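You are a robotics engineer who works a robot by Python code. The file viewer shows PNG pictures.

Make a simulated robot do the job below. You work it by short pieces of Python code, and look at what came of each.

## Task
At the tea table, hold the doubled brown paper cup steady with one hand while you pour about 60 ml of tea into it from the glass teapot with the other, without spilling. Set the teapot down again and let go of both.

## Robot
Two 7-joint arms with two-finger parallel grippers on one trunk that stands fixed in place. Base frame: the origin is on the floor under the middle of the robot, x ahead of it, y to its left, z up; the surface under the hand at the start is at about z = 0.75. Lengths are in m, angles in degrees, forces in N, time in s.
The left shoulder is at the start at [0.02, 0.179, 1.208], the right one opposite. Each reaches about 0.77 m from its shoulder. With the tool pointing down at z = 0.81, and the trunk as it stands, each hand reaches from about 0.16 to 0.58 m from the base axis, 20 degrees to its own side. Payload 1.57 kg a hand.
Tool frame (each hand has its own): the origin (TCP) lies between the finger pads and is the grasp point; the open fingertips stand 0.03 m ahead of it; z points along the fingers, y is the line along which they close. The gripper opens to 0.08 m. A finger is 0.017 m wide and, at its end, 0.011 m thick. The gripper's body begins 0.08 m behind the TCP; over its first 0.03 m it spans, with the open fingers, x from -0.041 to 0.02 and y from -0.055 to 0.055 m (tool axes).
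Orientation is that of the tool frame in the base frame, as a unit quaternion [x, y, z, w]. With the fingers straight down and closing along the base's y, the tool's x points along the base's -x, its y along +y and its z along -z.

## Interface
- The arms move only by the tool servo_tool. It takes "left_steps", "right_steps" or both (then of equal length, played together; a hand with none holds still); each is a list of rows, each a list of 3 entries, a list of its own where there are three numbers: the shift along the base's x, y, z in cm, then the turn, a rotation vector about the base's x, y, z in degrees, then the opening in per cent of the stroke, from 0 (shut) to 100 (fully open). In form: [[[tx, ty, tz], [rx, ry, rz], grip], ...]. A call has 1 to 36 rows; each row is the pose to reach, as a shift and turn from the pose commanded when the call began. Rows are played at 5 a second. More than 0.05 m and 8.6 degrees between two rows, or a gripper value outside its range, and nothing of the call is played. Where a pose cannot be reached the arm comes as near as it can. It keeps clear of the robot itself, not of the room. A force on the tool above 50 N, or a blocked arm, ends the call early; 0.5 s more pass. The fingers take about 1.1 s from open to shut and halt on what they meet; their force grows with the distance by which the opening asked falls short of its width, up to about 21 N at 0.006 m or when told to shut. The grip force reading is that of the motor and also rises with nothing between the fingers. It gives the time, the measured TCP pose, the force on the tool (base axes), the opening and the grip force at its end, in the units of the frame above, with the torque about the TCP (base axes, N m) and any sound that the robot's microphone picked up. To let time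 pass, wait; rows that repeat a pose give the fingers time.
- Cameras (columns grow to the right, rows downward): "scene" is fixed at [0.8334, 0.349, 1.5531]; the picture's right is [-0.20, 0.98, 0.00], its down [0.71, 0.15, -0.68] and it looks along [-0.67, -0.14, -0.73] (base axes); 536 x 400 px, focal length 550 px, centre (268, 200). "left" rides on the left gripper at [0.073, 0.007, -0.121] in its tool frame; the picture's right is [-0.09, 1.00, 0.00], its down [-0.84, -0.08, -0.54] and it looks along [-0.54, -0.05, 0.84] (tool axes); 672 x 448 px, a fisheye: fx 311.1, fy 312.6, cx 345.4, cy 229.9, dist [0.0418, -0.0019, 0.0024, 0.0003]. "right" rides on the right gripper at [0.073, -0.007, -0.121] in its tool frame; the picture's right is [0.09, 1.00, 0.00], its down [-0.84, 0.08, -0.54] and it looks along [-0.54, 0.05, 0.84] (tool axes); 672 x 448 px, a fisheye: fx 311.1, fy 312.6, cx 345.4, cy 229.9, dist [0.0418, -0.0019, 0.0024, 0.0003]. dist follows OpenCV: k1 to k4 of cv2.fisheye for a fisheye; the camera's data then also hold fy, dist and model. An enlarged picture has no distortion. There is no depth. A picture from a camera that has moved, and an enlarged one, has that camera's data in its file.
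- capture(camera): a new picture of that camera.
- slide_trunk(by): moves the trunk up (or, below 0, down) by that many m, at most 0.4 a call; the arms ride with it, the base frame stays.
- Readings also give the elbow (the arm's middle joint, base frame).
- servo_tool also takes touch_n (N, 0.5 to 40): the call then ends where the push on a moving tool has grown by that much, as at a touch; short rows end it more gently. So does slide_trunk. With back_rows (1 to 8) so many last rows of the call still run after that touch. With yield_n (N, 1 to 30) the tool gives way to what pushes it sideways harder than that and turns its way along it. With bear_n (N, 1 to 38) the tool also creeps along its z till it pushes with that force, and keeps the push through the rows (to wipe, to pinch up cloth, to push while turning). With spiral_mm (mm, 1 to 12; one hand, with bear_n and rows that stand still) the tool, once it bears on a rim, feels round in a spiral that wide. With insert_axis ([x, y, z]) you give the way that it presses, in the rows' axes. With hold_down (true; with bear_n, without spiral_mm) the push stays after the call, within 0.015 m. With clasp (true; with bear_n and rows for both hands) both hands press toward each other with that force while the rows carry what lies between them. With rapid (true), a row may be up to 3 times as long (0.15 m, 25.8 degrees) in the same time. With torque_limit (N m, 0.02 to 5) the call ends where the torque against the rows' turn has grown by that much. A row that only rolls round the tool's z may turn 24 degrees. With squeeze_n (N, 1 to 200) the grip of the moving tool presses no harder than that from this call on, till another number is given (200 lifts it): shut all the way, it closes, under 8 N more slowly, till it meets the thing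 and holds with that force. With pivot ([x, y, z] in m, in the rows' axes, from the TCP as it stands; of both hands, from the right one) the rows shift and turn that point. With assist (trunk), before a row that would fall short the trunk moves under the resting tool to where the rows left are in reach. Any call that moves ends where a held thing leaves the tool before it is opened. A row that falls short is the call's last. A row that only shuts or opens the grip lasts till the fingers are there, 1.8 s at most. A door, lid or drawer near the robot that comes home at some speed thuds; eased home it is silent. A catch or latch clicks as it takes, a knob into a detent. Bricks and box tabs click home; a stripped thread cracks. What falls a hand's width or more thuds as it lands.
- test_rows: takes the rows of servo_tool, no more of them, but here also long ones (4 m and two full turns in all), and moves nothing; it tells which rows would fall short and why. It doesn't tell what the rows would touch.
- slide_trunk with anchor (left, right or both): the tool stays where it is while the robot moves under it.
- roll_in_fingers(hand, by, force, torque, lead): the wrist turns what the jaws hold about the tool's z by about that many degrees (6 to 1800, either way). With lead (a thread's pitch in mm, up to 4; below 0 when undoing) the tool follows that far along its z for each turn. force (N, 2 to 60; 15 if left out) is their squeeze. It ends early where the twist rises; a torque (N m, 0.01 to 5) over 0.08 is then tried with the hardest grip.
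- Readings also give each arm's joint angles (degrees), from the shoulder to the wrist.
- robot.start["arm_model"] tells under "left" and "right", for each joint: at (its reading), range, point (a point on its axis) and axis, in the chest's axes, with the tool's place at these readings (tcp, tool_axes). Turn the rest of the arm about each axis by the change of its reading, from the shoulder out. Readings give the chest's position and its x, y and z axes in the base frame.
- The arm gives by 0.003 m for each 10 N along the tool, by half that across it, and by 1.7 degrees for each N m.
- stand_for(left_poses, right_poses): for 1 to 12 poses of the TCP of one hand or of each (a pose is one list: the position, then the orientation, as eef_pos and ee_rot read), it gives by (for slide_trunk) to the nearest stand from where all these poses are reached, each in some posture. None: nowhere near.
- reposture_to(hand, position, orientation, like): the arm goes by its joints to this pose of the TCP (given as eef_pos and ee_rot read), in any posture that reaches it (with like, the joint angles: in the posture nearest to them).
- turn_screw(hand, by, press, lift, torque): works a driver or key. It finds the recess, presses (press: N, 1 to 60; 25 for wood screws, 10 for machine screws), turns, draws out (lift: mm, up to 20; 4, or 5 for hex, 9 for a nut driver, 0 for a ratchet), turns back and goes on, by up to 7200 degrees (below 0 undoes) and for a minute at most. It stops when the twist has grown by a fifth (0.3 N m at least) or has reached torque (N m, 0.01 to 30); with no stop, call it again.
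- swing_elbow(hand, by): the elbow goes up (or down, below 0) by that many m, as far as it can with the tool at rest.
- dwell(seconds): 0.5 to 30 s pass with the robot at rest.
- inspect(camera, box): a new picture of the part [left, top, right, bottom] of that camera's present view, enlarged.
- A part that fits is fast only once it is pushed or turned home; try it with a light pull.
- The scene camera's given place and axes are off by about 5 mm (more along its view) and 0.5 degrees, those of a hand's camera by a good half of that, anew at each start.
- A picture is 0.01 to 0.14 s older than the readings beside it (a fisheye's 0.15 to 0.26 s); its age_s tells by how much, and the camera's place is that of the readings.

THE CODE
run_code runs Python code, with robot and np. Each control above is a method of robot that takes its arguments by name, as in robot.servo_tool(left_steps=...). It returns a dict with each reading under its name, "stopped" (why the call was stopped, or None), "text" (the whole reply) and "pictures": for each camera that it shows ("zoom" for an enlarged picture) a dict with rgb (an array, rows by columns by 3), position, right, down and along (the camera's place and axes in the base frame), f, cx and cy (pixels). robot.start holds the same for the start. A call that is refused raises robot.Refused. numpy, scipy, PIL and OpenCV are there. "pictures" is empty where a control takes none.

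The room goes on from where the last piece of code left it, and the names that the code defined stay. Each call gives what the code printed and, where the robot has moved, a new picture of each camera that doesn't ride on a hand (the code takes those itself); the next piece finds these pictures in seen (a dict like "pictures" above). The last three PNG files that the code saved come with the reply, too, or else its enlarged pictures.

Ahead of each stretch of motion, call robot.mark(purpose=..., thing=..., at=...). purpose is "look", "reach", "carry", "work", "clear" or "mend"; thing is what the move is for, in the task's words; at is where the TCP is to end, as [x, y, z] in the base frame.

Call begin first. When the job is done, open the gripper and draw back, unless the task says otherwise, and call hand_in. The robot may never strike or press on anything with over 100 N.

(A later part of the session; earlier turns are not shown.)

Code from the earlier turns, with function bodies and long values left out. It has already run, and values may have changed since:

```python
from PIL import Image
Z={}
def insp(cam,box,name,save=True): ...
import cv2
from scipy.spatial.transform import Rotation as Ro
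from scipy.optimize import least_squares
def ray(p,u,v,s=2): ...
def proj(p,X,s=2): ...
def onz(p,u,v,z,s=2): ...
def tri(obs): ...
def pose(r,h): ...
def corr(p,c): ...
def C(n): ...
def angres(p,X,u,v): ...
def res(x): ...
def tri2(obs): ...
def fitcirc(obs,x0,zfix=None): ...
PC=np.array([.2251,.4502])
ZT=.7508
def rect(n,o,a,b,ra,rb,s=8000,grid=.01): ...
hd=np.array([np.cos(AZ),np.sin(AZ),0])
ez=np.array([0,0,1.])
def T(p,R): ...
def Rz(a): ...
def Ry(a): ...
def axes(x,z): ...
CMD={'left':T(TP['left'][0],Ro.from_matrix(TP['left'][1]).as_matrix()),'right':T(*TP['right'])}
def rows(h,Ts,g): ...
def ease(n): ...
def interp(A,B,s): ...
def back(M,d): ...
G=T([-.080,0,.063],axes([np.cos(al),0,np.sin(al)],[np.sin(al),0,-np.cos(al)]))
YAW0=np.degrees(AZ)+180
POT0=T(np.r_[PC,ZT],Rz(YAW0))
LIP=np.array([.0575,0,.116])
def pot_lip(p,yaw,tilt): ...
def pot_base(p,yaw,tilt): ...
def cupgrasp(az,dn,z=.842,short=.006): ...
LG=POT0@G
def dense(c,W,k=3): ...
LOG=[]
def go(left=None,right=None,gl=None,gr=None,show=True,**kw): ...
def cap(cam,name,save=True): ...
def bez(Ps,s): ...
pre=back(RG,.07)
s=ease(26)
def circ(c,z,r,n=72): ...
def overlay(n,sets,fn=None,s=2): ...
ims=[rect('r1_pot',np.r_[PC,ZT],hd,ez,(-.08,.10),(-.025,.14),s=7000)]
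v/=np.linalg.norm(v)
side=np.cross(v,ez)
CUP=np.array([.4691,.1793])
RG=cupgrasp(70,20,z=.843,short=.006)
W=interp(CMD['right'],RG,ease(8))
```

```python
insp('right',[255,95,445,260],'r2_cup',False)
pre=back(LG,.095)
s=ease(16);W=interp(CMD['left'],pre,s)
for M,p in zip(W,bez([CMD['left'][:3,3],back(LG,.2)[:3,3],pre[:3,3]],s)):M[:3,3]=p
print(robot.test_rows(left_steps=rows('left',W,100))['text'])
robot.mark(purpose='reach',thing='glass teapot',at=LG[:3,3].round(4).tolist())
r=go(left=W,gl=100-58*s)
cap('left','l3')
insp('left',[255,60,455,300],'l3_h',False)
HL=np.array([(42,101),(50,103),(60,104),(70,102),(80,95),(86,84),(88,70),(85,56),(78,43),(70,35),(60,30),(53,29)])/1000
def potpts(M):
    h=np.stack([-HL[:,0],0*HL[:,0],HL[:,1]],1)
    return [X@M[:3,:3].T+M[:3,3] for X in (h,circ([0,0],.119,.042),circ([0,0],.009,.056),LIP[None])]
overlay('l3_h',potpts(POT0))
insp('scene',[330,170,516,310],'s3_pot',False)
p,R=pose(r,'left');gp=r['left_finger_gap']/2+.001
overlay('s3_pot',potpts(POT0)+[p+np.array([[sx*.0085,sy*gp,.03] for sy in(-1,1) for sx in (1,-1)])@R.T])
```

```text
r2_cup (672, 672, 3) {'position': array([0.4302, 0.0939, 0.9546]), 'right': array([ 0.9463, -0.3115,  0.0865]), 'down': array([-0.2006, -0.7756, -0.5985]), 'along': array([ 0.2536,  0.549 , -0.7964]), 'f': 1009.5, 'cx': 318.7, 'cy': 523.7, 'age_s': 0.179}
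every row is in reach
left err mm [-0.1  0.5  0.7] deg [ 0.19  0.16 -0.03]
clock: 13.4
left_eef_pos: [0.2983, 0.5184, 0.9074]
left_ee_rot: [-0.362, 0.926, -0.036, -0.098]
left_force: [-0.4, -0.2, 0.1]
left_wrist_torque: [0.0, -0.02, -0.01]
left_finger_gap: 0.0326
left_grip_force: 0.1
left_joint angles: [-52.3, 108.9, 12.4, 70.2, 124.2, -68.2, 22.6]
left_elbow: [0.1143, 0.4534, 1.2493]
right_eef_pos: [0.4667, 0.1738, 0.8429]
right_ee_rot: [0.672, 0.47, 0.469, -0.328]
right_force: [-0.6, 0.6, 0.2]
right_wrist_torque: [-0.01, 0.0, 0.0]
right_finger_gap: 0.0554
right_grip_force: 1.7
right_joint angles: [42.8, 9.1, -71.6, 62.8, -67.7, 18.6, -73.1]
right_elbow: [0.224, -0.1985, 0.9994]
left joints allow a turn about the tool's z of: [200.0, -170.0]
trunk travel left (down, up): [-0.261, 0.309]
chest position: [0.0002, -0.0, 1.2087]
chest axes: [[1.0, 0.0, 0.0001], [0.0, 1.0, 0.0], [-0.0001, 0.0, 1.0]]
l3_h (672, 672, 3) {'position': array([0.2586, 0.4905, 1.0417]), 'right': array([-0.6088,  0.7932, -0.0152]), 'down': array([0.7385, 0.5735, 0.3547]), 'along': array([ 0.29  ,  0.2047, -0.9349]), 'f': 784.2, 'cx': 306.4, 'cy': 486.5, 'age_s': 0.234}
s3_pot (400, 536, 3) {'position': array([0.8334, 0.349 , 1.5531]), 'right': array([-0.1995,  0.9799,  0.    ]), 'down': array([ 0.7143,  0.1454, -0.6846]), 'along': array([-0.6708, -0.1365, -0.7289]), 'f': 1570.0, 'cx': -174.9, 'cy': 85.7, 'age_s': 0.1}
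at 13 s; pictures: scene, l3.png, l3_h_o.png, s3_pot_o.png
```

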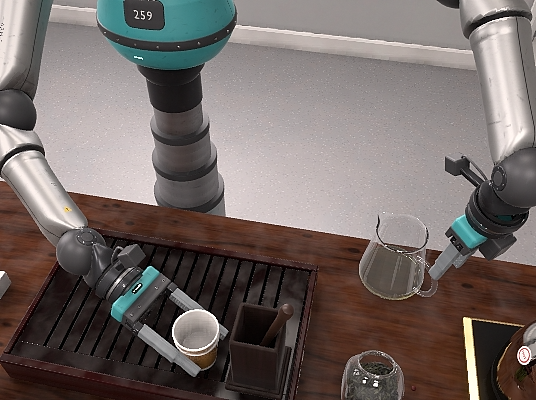

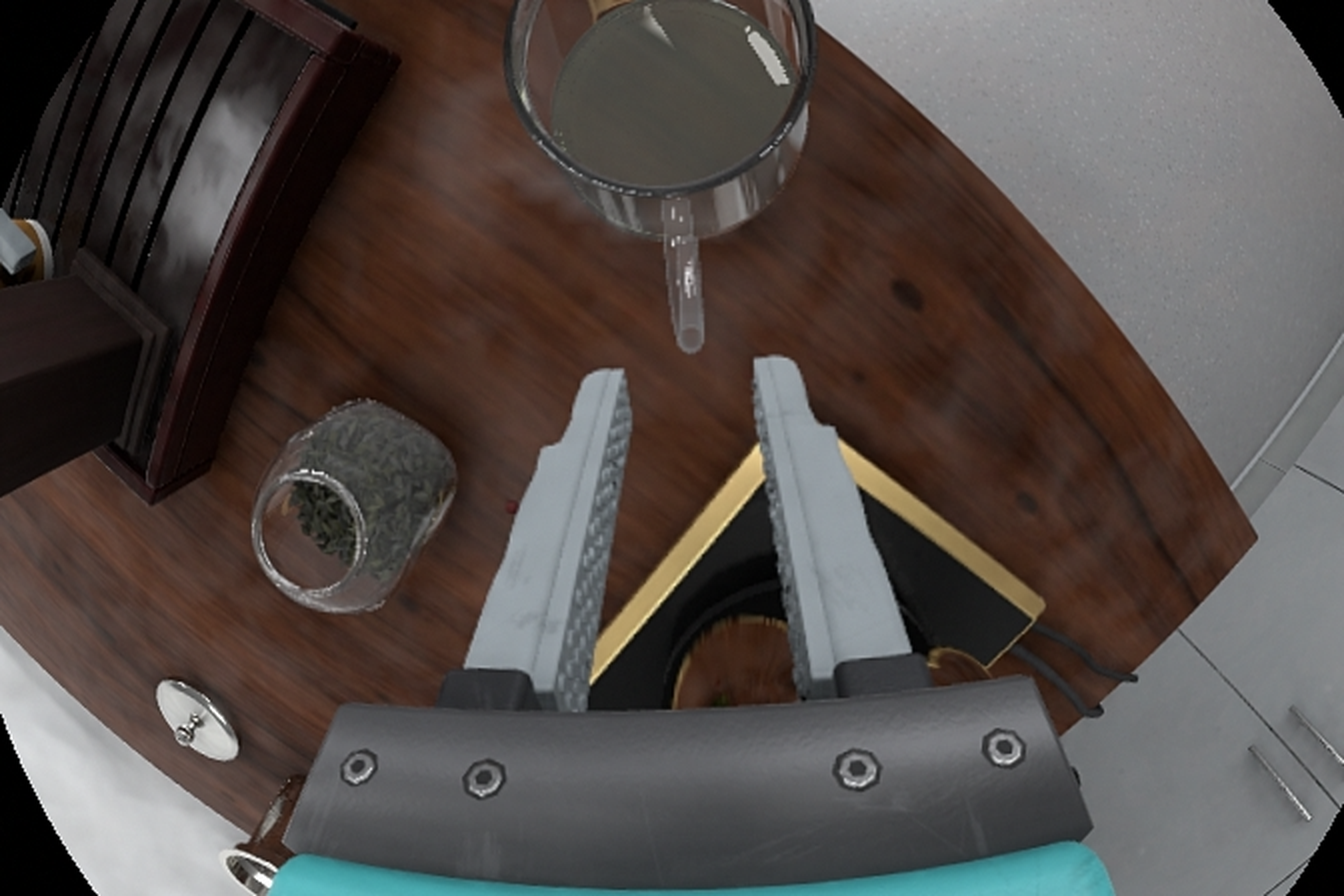

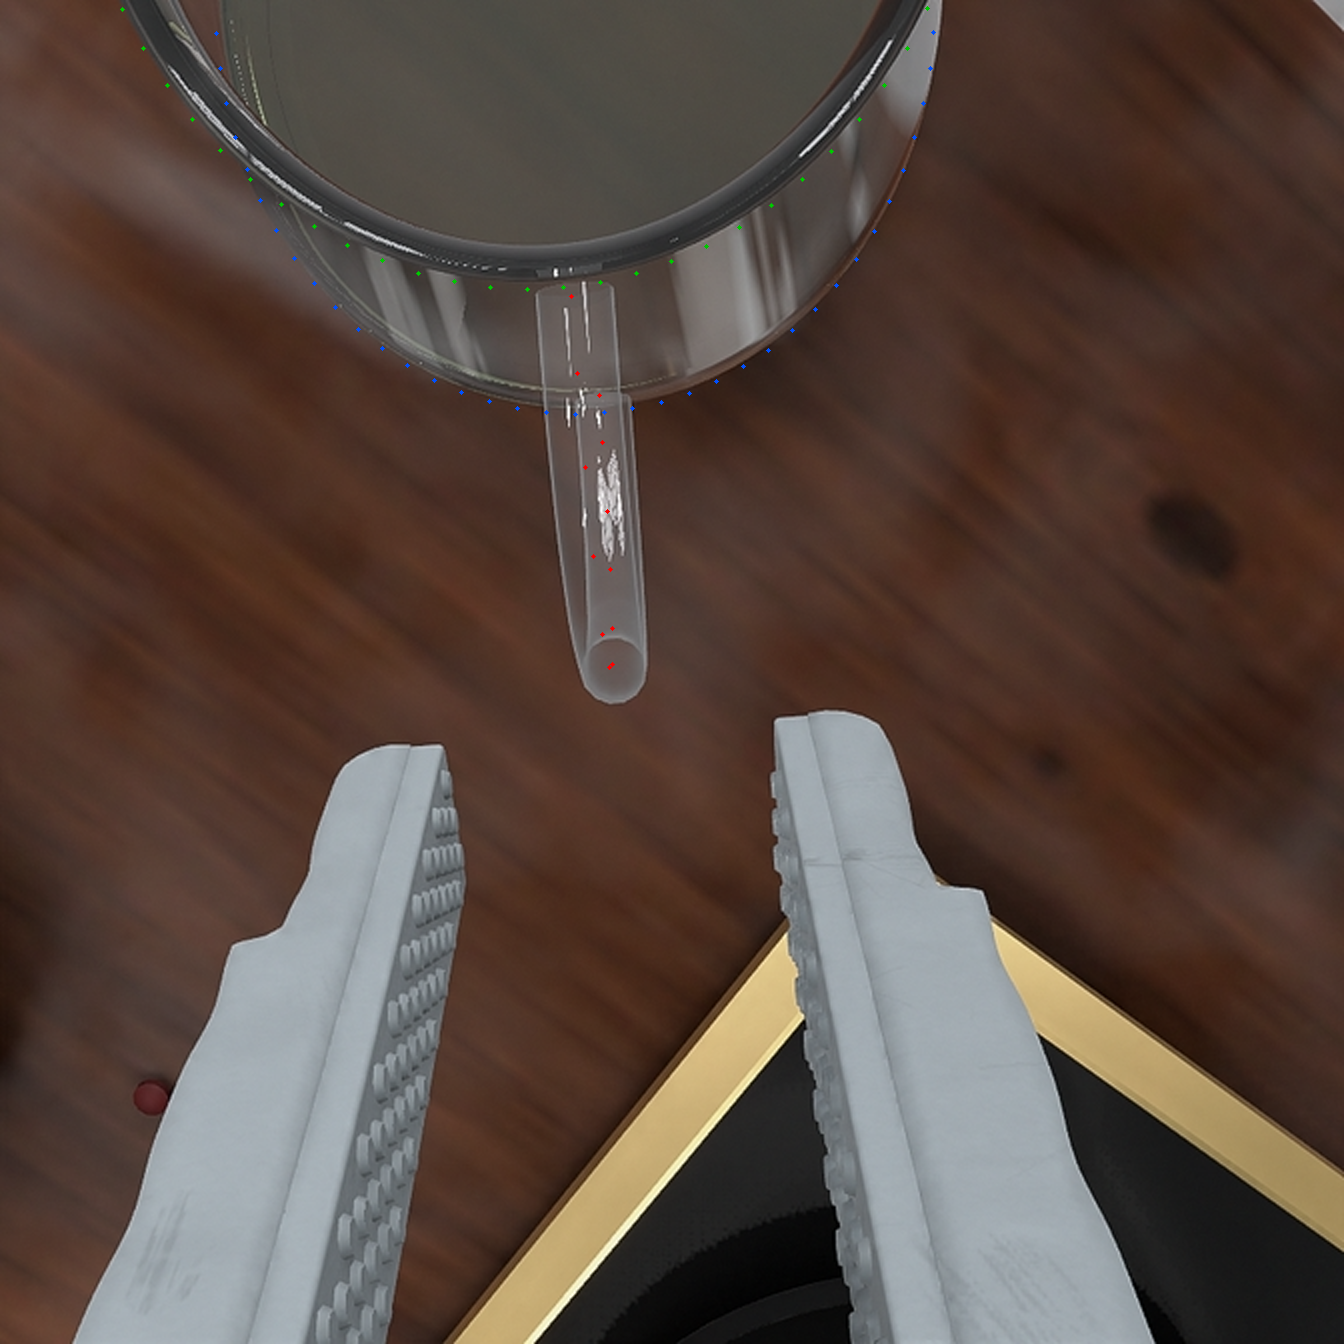

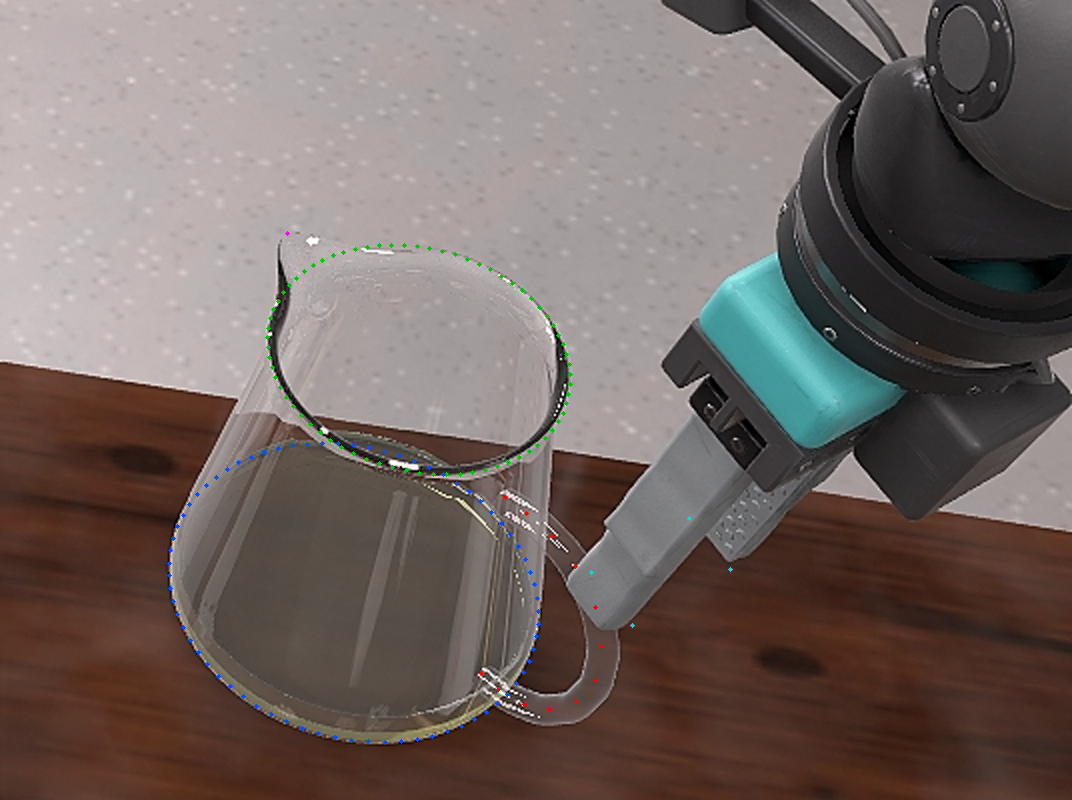

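```python
G=T([-.079,0,.062],G[:3,:3]);LG=POT0@G
W=interp(CMD['left'],LG,ease(9))
t=robot.test_rows(left_steps=rows('left',W,42))['text'];print(t)
if t.startswith('every'):
    r=go(left=W+[LG,LG],gl=[42]*7+[38,32,0,0])
    insp('left',[225,0,475,300],'l4_h',False);overlay('l4_h',potpts(POT0))
    insp('scene',[330,170,516,310],'s4_pot',False);overlay('s4_pot',potpts(POT0))
    insp('right',[20,25,160,170],'r4_pot',False)
    Image.fromarray(rect('r4_pot',np.r_[PC,ZT],hd,ez,(-.08,.13),(-.025,.15),s=6000)).save('h.png')
```

```text
left hand would fall short: row 6, 7, 8, 9 (row 6: joint 1 at its end (1 is at the shoulder); short by 0.004 m and 0.0 degrees; another posture of the arm reaches the last pose; with assist the robot looks for a place from which the rows are in reach)
at 13 s; pictures: scene
```

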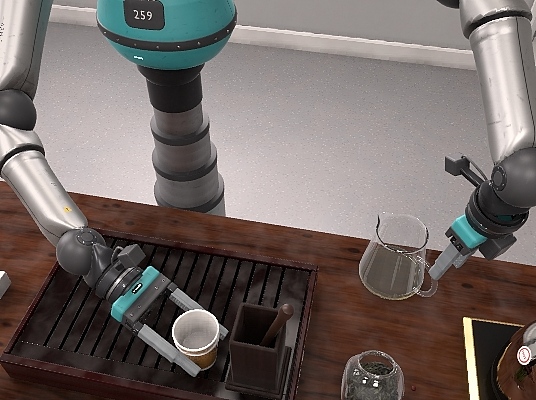

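```python
AM=robot.start['arm_model']
def fk(h,q,chest=np.array([0,0,1.2085])):
    m=AM[h];M=np.eye(4);pts=[]
    for i in range(7):
        a=np.array(m['axis'][i]);a=a/np.linalg.norm(a);p=np.array(m['point'][i])
        pts.append(M[:3,:3]@p+M[:3,3]+chest)
        R=Ro.from_rotvec(a*np.radians(q[i]-m['at'][i])).as_matrix();M=M@T(p-R@p,R)
    E=M@T(m['tcp'],np.array(m['tool_axes']).T);E[:3,3]+=chest
    return E,np.array(pts)
def ik(h,M,q0,ze=None):
    def f(q):
        E,pts=fk(h,q)
        r=list((E[:3,3]-M[:3,3])*1000)+list(Ro.from_matrix(E[:3,:3]@M[:3,:3].T).as_rotvec()*300)+list((q-q0)*.01)
        if ze is not None:r.append((pts[3][2]-ze)*300)
        return r
    s=least_squares(f,q0);return s.x,np.abs(s.fun[:6]).max()
q=np.array(LOG[-1]['left_joint angles']);print(fk('left',q)[0][:3,3],fk('left',q)[1][3])
for nm,M,zs in (('pre',CMD['left'],np.arange(1.25,1.04,-.02)),('grasp',LG,np.arange(1.21,1.0,-.02))):
    qq=q.copy()
    for ze in zs:
        qq,e=ik('left',M,qq,ze);print(nm,round(ze,3),qq.round(0),round(e,2),fk('left',qq)[1][3])
```

```text
[0.2981 0.5179 0.908 ] [0.1162 0.4527 1.2478]
pre 1.25 [-52. 110.  11.  70. 126. -67.  22.] 0.0 [0.1188 0.4514 1.25  ]
pre 1.23 [-59. 104.  26.  70. 116. -73.  25.] 0.0 [0.1041 0.4586 1.23  ]
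pre 1.21 [-74. 100.  49.  70. 108. -78.  27.] 0.0 [0.0934 0.4624 1.2101]
pre 1.19 [-104.   98.   86.   70.  100.  -83.   29.] 0.0 [0.0857 0.4637 1.1901]
pre 1.17 [-135.   99.  124.   70.   93.  -88.   29.] 0.01 [0.0805 0.4629 1.1701]
pre 1.15 [-153.  103.  148.   70.   87.  -93.   29.] 0.0 [0.0776 0.46   1.15  ]
pre 1.13 [-160.  107.  163.   70.   80.  -98.   29.] 0.0 [0.0771 0.4552 1.13  ]
pre 1.11 [-163.  112.  173.   70.   72. -104.   27.] 0.0 [0.0791 0.4483 1.11  ]
pre 1.09 [-164.  117.  182.   70.   64. -109.   25.] 0.0 [0.084  0.4389 1.09  ]
pre 1.07 [-163.  123.  189.   70.   54. -114.   22.] 0.0 [0.0925 0.4265 1.07  ]
pre 1.05 [-160.  129.  198.   70.   42. -120.   16.] 0.0 [0.1067 0.4094 1.05  ]
grasp 1.21 [-77. 114.  18.  67. 136. -52.  17.] 0.0 [0.1481 0.4422 1.21  ]
grasp 1.19 [-88. 107.  41.  67. 120. -59.  23.] 0.0 [0.123  0.4524 1.1901]
grasp 1.17 [-108.  103.   71.   67.  109.  -65.   26.] 0.0 [0.1054 0.4564 1.1701]
grasp 1.15 [-133.  103.  104.   67.   99.  -71.   28.] 0.0 [0.0922 0.4567 1.1501]
grasp 1.13 [-152.  105.  131.   67.   91.  -76.   28.] 0.0 [0.0824 0.4541 1.1301]
grasp 1.11 [-163.  109.  149.   67.   83.  -82.   28.] 0.0 [0.0755 0.4491 1.11  ]
grasp 1.09 [-169.  114.  163.   67.   76.  -87.   27.] 0.0 [0.0714 0.4417 1.09  ]
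grasp 1.07 [-171.  119.  173.   67.   67.  -93.   25.] 0.0 [0.0702 0.432  1.07  ]
grasp 1.05 [-172.  125.  182.   67.   59.  -98.   23.] 0.0 [0.0722 0.4195 1.05  ]
grasp 1.03 [-170.  131.  191.   67.   48. -103.   19.] 0.0 [0.0786 0.4035 1.03  ]
grasp 1.01 [-167.  138.  201.   67.   35. -109.   12.] 0.0 [0.0916 0.3819 1.01  ]
at 13 s; pictures: none, as the robot has not moved
```

```python
RNG=np.array(AM['left']['range'])
def ikm(h,M,q0,dz):
    ch=np.array([0,0,1.2085+dz])
    def f(q):
        E,pts=fk(h,q,ch);m=np.minimum(q-RNG[:,0],RNG[:,1]-q)
        return list((E[:3,3]-M[:3,3])*1000)+list(Ro.from_matrix(E[:3,:3]@M[:3,:3].T).as_rotvec()*300)+list((q-q0)*.003)+list(np.maximum(0,25-m)*.03)
    s=least_squares(f,q0);return s.x,np.abs(s.fun[:6]).max(),fk(h,s.x,ch)[1][3]
Lw=[LG,pot_base([.235,.44,.86],YAW0,0)@G,pot_base([.33,.27,.965],200,0)@G,pot_base([.47,.205,.98],182,15)@G,pot_lip([.485,.185,.99],175,48)@G,pot_lip([.479,.178,.90],172,70)@G,pot_lip([.479,.178,.895],172,85)@G,pot_lip([.479,.178,.895],172,95)@G]
for dz in (-.06,-.09,-.12):
    qq=q.copy();print(dz)
    for M in Lw:
        qq,e,el=ikm('left',M,qq,dz);print(' ',qq.round(0),round(e,2),el)
    print('  right',ikm('right',RG,np.array(LOG[-1]['right_joint angles']),dz))
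def pq(M):return M[:3,3].tolist()+Ro.from_matrix(M[:3,:3]).as_quat().tolist()
```

```text
-0.06
  [-53. 114.   1.  75. 134. -56.  20.] 0.0 [0.1308 0.4459 1.1953]
  [-27. 121. -14.  82. 136. -67.  23.] 0.0 [0.1094 0.4332 1.263 ]
  [-47. 132.  40.  84. 127. -88.  40.] 0.0 [0.1879 0.3838 1.2731]
  [-60. 153.  55.  59. 122. -84.  25.] 0.01 [0.2625 0.291  1.2681]
  [-60. 150.  52.  75. 100. -47.  38.] 0.01 [0.2556 0.3069 1.2659]
  [-58. 140.  41. 107.  31. -36. 100.] 0.0 [0.2302 0.3538 1.2531]
  [-57. 136.  34. 120.  -1. -51. 125.] 0.0 [0.2166 0.3707 1.2498]
  [-58. 135.  29. 125. -17. -64. 134.] 0.0 [0.2153 0.3758 1.2424]
  right (array([ 60.4554,  15.7965, -92.8946,  76.3519, -63.3455,   5.772 , -54.1058]), np.float64(0.0003331194856011886), array([ 0.2698, -0.2313,  1.0053]))
-0.09
  [-43. 108.   2.  78. 124. -64.  25.] 0.0 [0.104  0.4551 1.1675]
  [-19. 116. -10.  82. 127. -76.  28.] 0.0 [0.0856 0.444  1.2242]
  [-45. 132.  42.  82. 128. -92.  40.] 0.0 [0.1848 0.3816 1.2508]
  [-59. 154.  57.  55. 121. -89.  24.] 0.01 [0.2617 0.2848 1.2451]
  [-58. 150.  55.  73. 102. -52.  35.] 0.01 [0.2522 0.3056 1.2438]
  [-55. 138.  43. 107.  39. -37.  92.] 0.0 [0.2207 0.3589 1.2327]
  [-53. 134.  36. 121.   5. -48. 119.] 0.0 [0.2036 0.3783 1.2293]
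  [-53. 132.  31. 127. -12. -60. 130.] 0.0 [0.1999 0.3846 1.2237]
  right (array([  70.2509,   16.7502, -102.246 ,   81.452 ,  -51.2165,    0.2633,  -55.931 ]), np.float64(0.00035812938373256244), array([ 0.2879, -0.2367,  1.0159]))
-0.12
  [-32. 106.  -2.  80. 119. -71.  28.] 0.0 [0.0874 0.4587 1.1429]
  [-14. 114.  -8.  81. 124. -83.  30.] 0.0 [0.0743 0.447  1.1931]
  [-43. 134.  42.  79. 129. -96.  39.] 0.0 [0.1827 0.376  1.2313]
  [-57. 157.  57.  50. 123. -94.  21.] 0.01 [0.2613 0.2733 1.2247]
  [-57. 150.  58.  70. 103. -56.  32.] 0.01 [0.2499 0.3023 1.2211]
  [-53. 137.  46. 107.  47. -38.  84.] 0.0 [0.2123 0.3628 1.2105]
  [-49. 132.  39. 121.  12. -46. 112.] 0.0 [0.1915 0.385  1.2061]
  [-49. 130.  34. 128.  -6. -57. 124.] 0.0 [0.1849 0.3929 1.2014]
  right (array([  77.842 ,   17.2103, -107.3718,   85.7158,  -43.5511,   -2.6152,  -56.4119]), np.float64(0.00036279526820323155), array([ 0.298 , -0.2396,  1.02  ]))
at 13 s; pictures: none, as the robot has not moved
```

```python
from scipy.interpolate import PchipInterpolator as PI
# outer surface of the pot, for clearance checks
prof=[(0,.03),(0,.05),(.008,.056),(.02,.0545),(.035,.052),(.05,.05),(.065,.047),(.08,.0445),(.10,.0415),(.119,.042)]
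POTS=np.vstack([circ([0,0],h,r_,36) for h,r_ in prof]+[LIP[None],np.stack([-HL[:,0]-.004,0*HL[:,0],HL[:,1]],1)])
def dbox(X,lo,hi):return np.linalg.norm(np.maximum(0,np.maximum(np.array(lo)-X,X-np.array(hi))),axis=1).min()
def dseg(X,a,b):
    a=np.array(a);d=np.array(b)-a;t=np.clip((X-a)@d/(d@d),0,1);return np.linalg.norm(X-a-t[:,None]*d,axis=1).min()
def clear(M):
    X=POTS@M[:3,:3].T+M[:3,3];Xr=(X-RG[:3,3])@RG[:3,:3]
    dc=np.hypot(np.maximum(0,np.hypot(*(X[:,:2]-CUP).T)-.032),np.maximum(0,X[:,2]-.881)).min()
    return np.array([dbox(X,[.44,.236,.8],[.503,.3,.925]),dseg(X,[.47,.26,.82],[.474,.305,.98])-.009,dbox(X,[.27,-.11,.75],[.535,.328,.808]),dc,
      min(dbox(Xr,[.02,-.035,-.17],[.10,.025,-.11]),dbox(Xr,[-.045,-.06,-.3],[.04,.06,-.08]),dbox(Xr,[-.009,-.045,-.08],[.009,.045,.03])),dbox(X,[.40,.385,.75],[.49,.475,.845])])*1000
PY=174
PRE=pot_lip([.479,.1783,.905],PY,64)
def spline(Wp):
    Wp=np.array(Wp,float)
    Ms=[pot_base(w[:3],w[3],w[4]) for w in Wp]
    d=np.r_[0,np.cumsum([np.linalg.norm(np.r_[b[:3]-a[:3],(b[3:]-a[3:])*.0025]) for a,b in zip(Wp,Wp[1:])])]
    f=PI(d/d[-1],Wp);return (lambda s:[pot_base(w[:3],w[3],w[4]) for w in f(s)]),d[-1]
def wl(p,yaw,tilt):return [*pot_lip(p,yaw,tilt)[:3,3],yaw,tilt]
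LIFT=.05
WP=[[*PC,ZT+LIFT,YAW0,0],[.238,.42,.875,YAW0-3,0],[.295,.30,.94,205,0],[.39,.22,.975,188,12],wl([.405,.195,1.005],180,34),wl([.466,.182,.965],176,53),wl([.479,.1783,.905],PY,64)]
carry,L=spline(WP);print(L)
Pp=carry(ease(30))
qq=q.copy();qq,_,_=ikm('left',LG,qq,-.08)
for M in Pp[::2]+Pp[-1:]:
    qq,e,el=ikm('left',M@G,qq,-.08);print(clear(M).round(0),back(M@G,.21)[:3,3].round(3),qq.round(0))
full=interp(CMD['left'],LG,[.9,1])+[M@G for M in carry(np.linspace(0,1,16))]+[pot_lip([.479,.1783,.895],PY,t)@G for t in (72,80,88,92,80,70)]+[M@G for M in carry(np.linspace(1,0,11))]+[LG]
for dz in (.06,.08,.10):
    print(dz,robot.test_rows(left_steps=rows('left',[T([0,0,dz],np.eye(3))@M for M in full],42))['text'])
```

```text
0.6599752603955601
[206. 242.  74. 276. 258. 116.] [0.315 0.533 1.071] [-30. 113.  -9.  80. 128. -67.  25.]
[202. 236.  72. 272. 252. 116.] [0.318 0.528 1.088] [-26. 114. -11.  82. 128. -68.  25.]
[192. 223.  76. 261. 241. 113.] [0.324 0.515 1.118] [-22. 117. -12.  84. 129. -71.  26.]
[175. 202.  84. 241. 226. 113.] [0.335 0.492 1.148] [-20. 121. -11.  87. 131. -74.  28.]
[144. 169.  99. 206. 197. 113.] [0.356 0.447 1.174] [-21. 122.  -1.  91. 129. -77.  33.]
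[107. 123. 121. 161. 163. 119.] [0.387 0.384 1.197] [-30. 123.  19.  93. 126. -83.  40.]
[ 80.  76. 141. 126. 117. 138.] [0.422 0.322 1.219] [-44. 127.  40.  90. 124. -89.  43.]
[ 61.  70. 156. 103.  73. 164.] [0.444 0.257 1.25 ] [-49. 135.  50.  86. 122. -88.  42.]
[ 55.  50. 152.  95.  38. 175.] [0.459 0.22  1.263] [-51. 141.  55.  82. 118. -84.  39.]
[ 17.  31. 126.  56.  40. 168.] [0.468 0.205 1.248] [-54. 144.  54.  80. 113. -74.  38.]
[  2.  39. 105.  32.  47. 165.] [0.47  0.195 1.232] [-55. 145.  53.  81. 107. -64.  39.]
[ 24.  70.  99.  32.  53. 180.] [0.467 0.187 1.219] [-56. 145.  53.  83.  98. -54.  43.]
[ 42.  81.  95.  51.  51. 198.] [0.454 0.183 1.2  ] [-55. 144.  51.  89.  86. -45.  53.]
[ 37.  77.  80.  43.  45. 198.] [0.436 0.183 1.165] [-56. 142.  47.  96.  69. -39.  68.]
[ 28.  73.  67.  27.  44. 194.] [0.424 0.184 1.137] [-57. 142.  44. 100.  55. -36.  81.]
[ 27.  72.  65.  24.  43. 193.] [0.422 0.184 1.133] [-57. 142.  44. 100.  52. -36.  83.]
0.06 every row is in reach
0.08 every row is in reach
0.1 every row is in reach
at 13 s; pictures: scene
```

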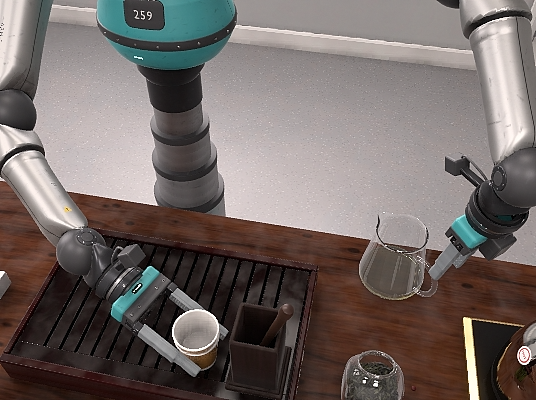

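```python
p0=np.array(LOG[-1]['left_eef_pos']);c0=LOG[-1]['chest position'][2]
r=robot.slide_trunk(by=-.075,anchor='right');LOG.append(r);print(r['text'])
CMD['left'][2,3]+=r['chest position'][2]-c0
print(CMD['left'][:3,3],r['left_eef_pos'])
insp('left',[225,0,475,300],'l4_h',False);overlay('l4_h',potpts(POT0))
insp('right',[255,95,445,310],'r4_cup',False);overlay('r4_cup',[circ(CUP,.8795,.032),circ(CUP,.8665,.032),circ(CUP,.806,.024)])
W=interp(CMD['left'],LG,ease(5))
print(robot.test_rows(left_steps=rows('left',W,42))['text'])
```

```text
clock: 15.3
left_eef_pos: [0.2989, 0.5164, 0.8323]
left_ee_rot: [-0.362, 0.926, -0.036, -0.098]
left_force: [-0.3, -0.3, 0.2]
left_wrist_torque: [0.0, 0.04, -0.02]
left_finger_gap: 0.0326
left_grip_force: 0.1
left_joint angles: [-52.2, 109.1, 12.1, 70.2, 124.4, -68.1, 22.5]
left_elbow: [0.1152, 0.452, 1.1716]
right_eef_pos: [0.4667, 0.1736, 0.8431]
right_ee_rot: [0.672, 0.47, 0.469, -0.328]
right_force: [-0.1, 0.6, -0.3]
right_wrist_torque: [0.04, 0.01, 0.02]
right_finger_gap: 0.0554
right_grip_force: 2.3
right_joint angles: [63.7, 16.5, -95.1, 79.1, -77.7, 4.6, -36.4]
right_elbow: [0.276, -0.2354, 1.0]
trunk travel left (down, up): [-0.186, 0.384]
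chest position: [0.0011, 0.0004, 1.1336]
chest axes: [[1.0, 0.0, 0.0], [0.0, 1.0, 0.0], [0.0, 0.0, 1.0]]
[0.2984 0.5179 0.8316] [0.2989, 0.5164, 0.8323]
l4_h (672, 672, 3) {'position': array([0.2591, 0.4922, 0.9656]), 'right': array([-0.6089,  0.7931, -0.0153]), 'down': array([0.7382, 0.5736, 0.3549]), 'along': array([ 0.2902,  0.2048, -0.9348]), 'f': 571.3, 'cx': 323.9, 'cy': 534.8, 'age_s': 0.242}
r4_cup (672, 672, 3) {'position': array([0.4301, 0.0938, 0.9548]), 'right': array([ 0.9463, -0.3115,  0.0861]), 'down': array([-0.2008, -0.7756, -0.5983]), 'along': array([ 0.2532,  0.549 , -0.7966]), 'f': 906.6, 'cx': 320.4, 'cy': 427.6, 'age_s': 0.197}
every row is in reach
at 15 s; pictures: scene, l4_h_o.png, r4_cup_o.png
```

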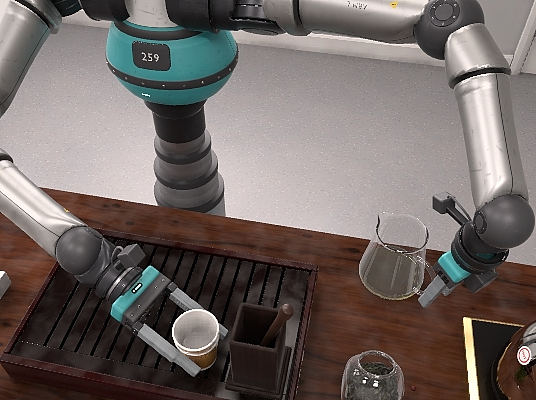

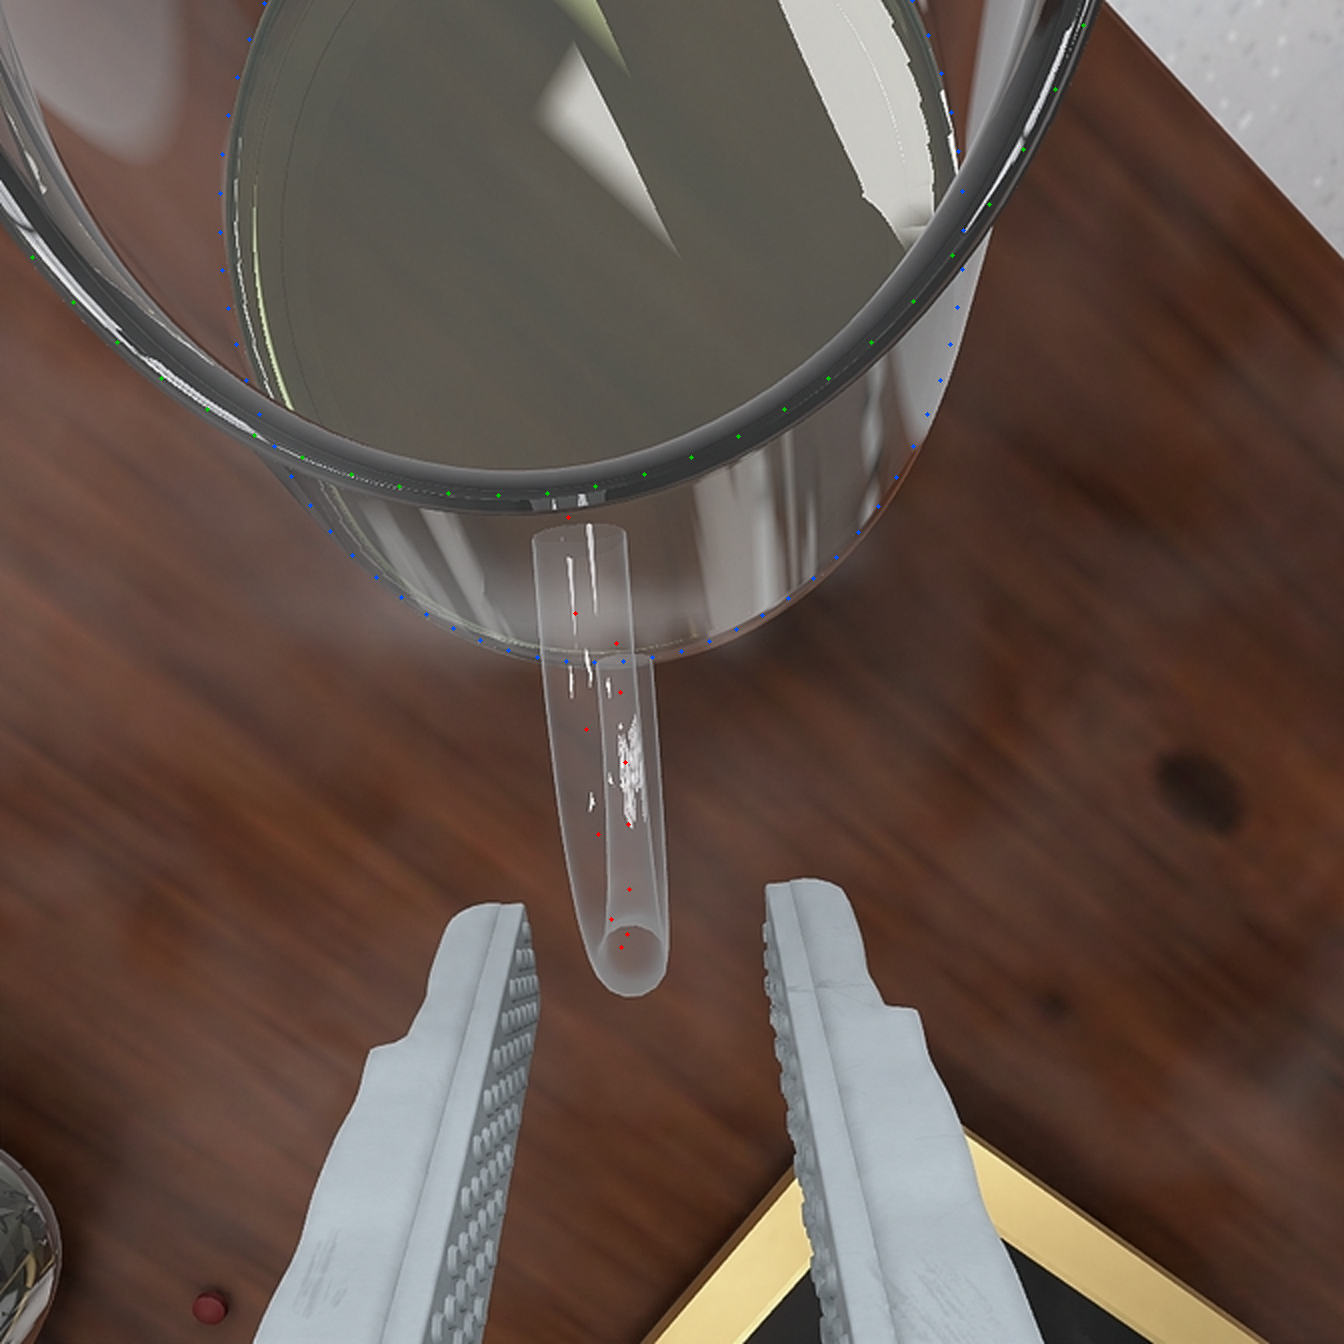

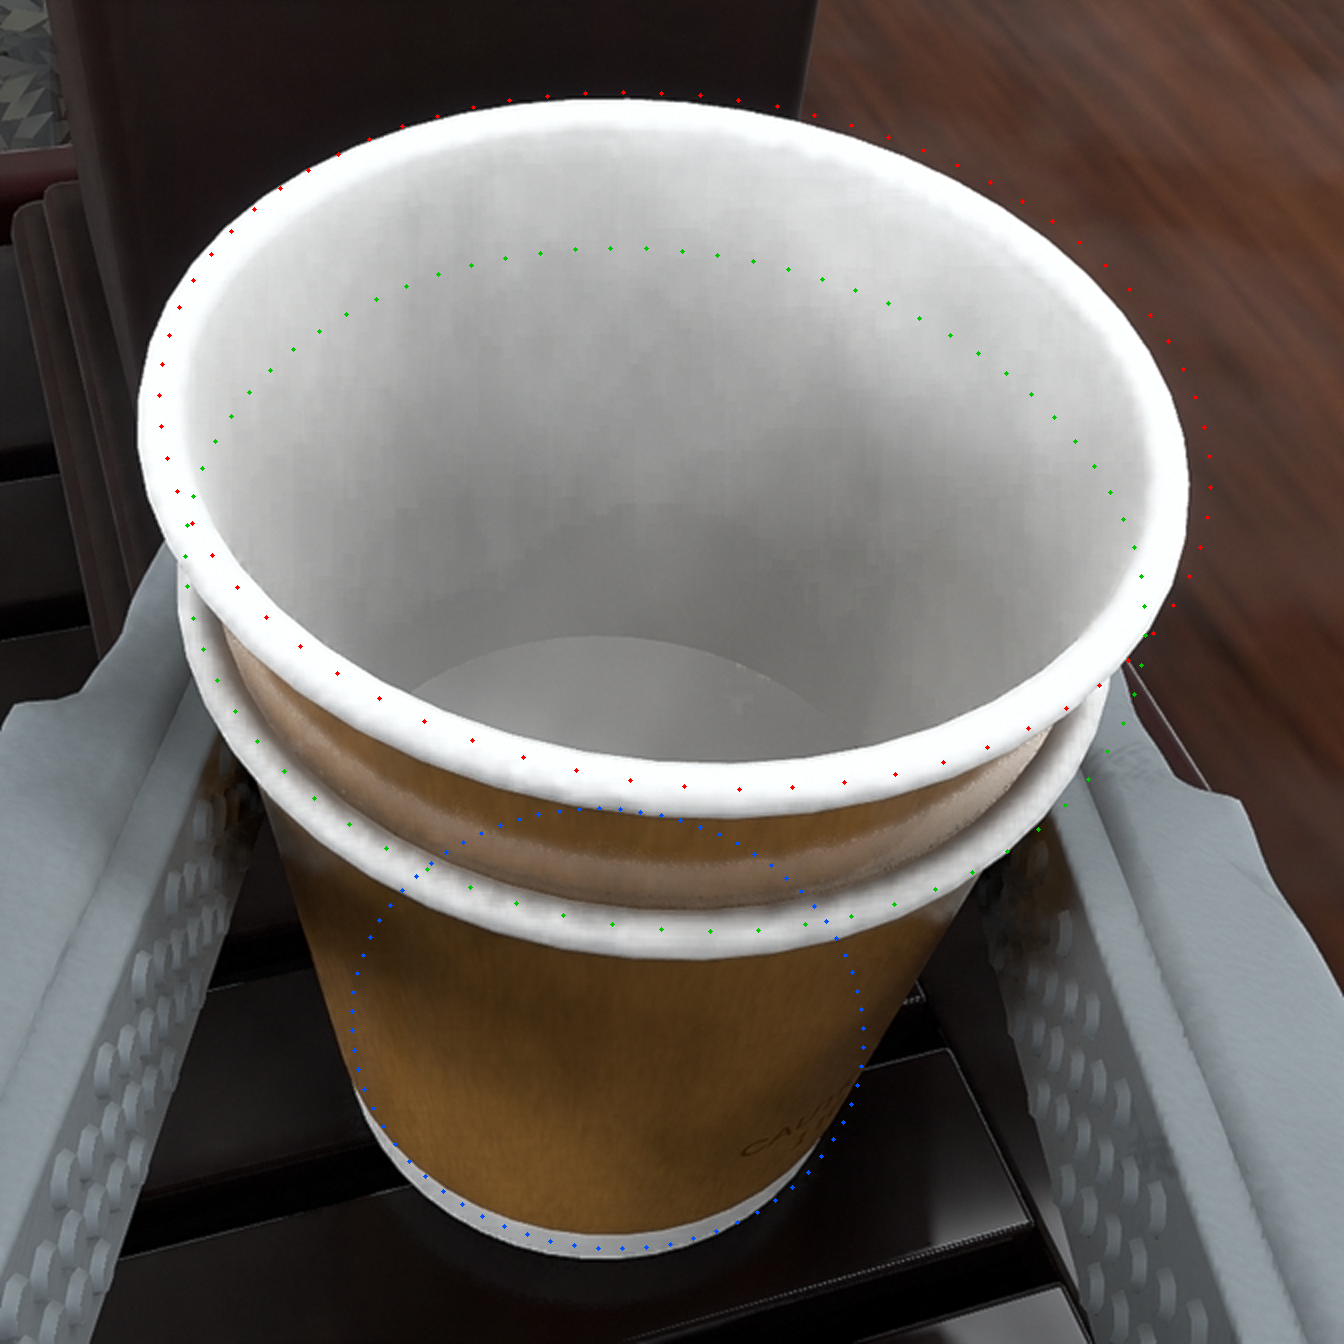

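```python
CMD['left'][:3,3]+=[-.0005,.0006,0]
W=interp(CMD['left'],LG,ease(5))
r=go(left=W+[LG,LG],gl=[42,42,42,38,32,0,0])
insp('left',[225,0,475,300],'l5_h',False);overlay('l5_h',potpts(POT0))
insp('scene',[330,170,516,310],'s5_pot',False);overlay('s5_pot',potpts(POT0))
insp('right',[20,25,160,170],'r5_pot',False)
Image.fromarray(rect('r5_pot',np.r_[PC,ZT],hd,ez,(-.08,.13),(-.025,.15),s=6000)).save('h.png')
```

```text
left err mm [ 2.3 -0.1  0.9] deg [-0.09 -0.07  0.01]
clock: 17.6
left_eef_pos: [0.2854, 0.5037, 0.8137]
left_ee_rot: [-0.362, 0.926, -0.039, -0.097]
left_force: [0.2, 0.2, -0.3]
left_mean force: [0.42, 0.2, 0.06]
left_wrist_torque: [-0.06, -0.03, -0.02]
left_finger_gap: 0.0086
left_grip_force: 20.9
left_joint angles: [-49.6, 106.4, 9.4, 76.2, 120.8, -64.6, 26.2]
left_elbow: [0.104, 0.4581, 1.1688]
right_eef_pos: [0.4668, 0.1737, 0.8429]
right_ee_rot: [0.671, 0.47, 0.469, -0.329]
right_force: [-0.7, -0.3, 0.3]
right_mean force: [0.48, 0.1, -0.21]
right_wrist_torque: [-0.01, -0.02, 0.01]
right_finger_gap: 0.0554
right_grip_force: 1.8
right_joint angles: [63.7, 16.5, -95.2, 79.0, -77.0, 4.6, -37.1]
right_elbow: [0.276, -0.2354, 1.0]
left joints allow a turn about the tool's z of: [200.0, -170.0]
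trunk travel left (down, up): [-0.186, 0.384]
chest position: [0.001, 0.0004, 1.1338]
chest axes: [[1.0, 0.0, 0.0], [0.0, 1.0, 0.0], [0.0, 0.0, 1.0]]
l5_h (672, 672, 3) {'position': array([0.2449, 0.4771, 0.9479]), 'right': array([-0.6075,  0.7941, -0.0192]), 'down': array([0.738 , 0.5732, 0.356 ]), 'along': array([ 0.2936,  0.202 , -0.9343]), 'f': 571.3, 'cx': 323.9, 'cy': 534.8, 'age_s': 0.231}
s5_pot (400, 536, 3) {'position': array([0.8334, 0.349 , 1.5531]), 'right': array([-0.1995,  0.9799,  0.    ]), 'down': array([ 0.7143,  0.1454, -0.6846]), 'along': array([-0.6708, -0.1365, -0.7289]), 'f': 1570.0, 'cx': -174.9, 'cy': 85.7, 'age_s': 0.064}
r5_pot (672, 672, 3) {'position': array([0.4302, 0.0939, 0.9546]), 'right': array([ 0.9463, -0.3115,  0.0866]), 'down': array([-0.2006, -0.7756, -0.5985]), 'along': array([ 0.2536,  0.549 , -0.7964]), 'f': 348.6, 'cx': 747.4, 'cy': 747.4, 'age_s': 0.186}
at 18 s; pictures: scene, l5_h_o.png, s5_pot_o.png, h.png
```

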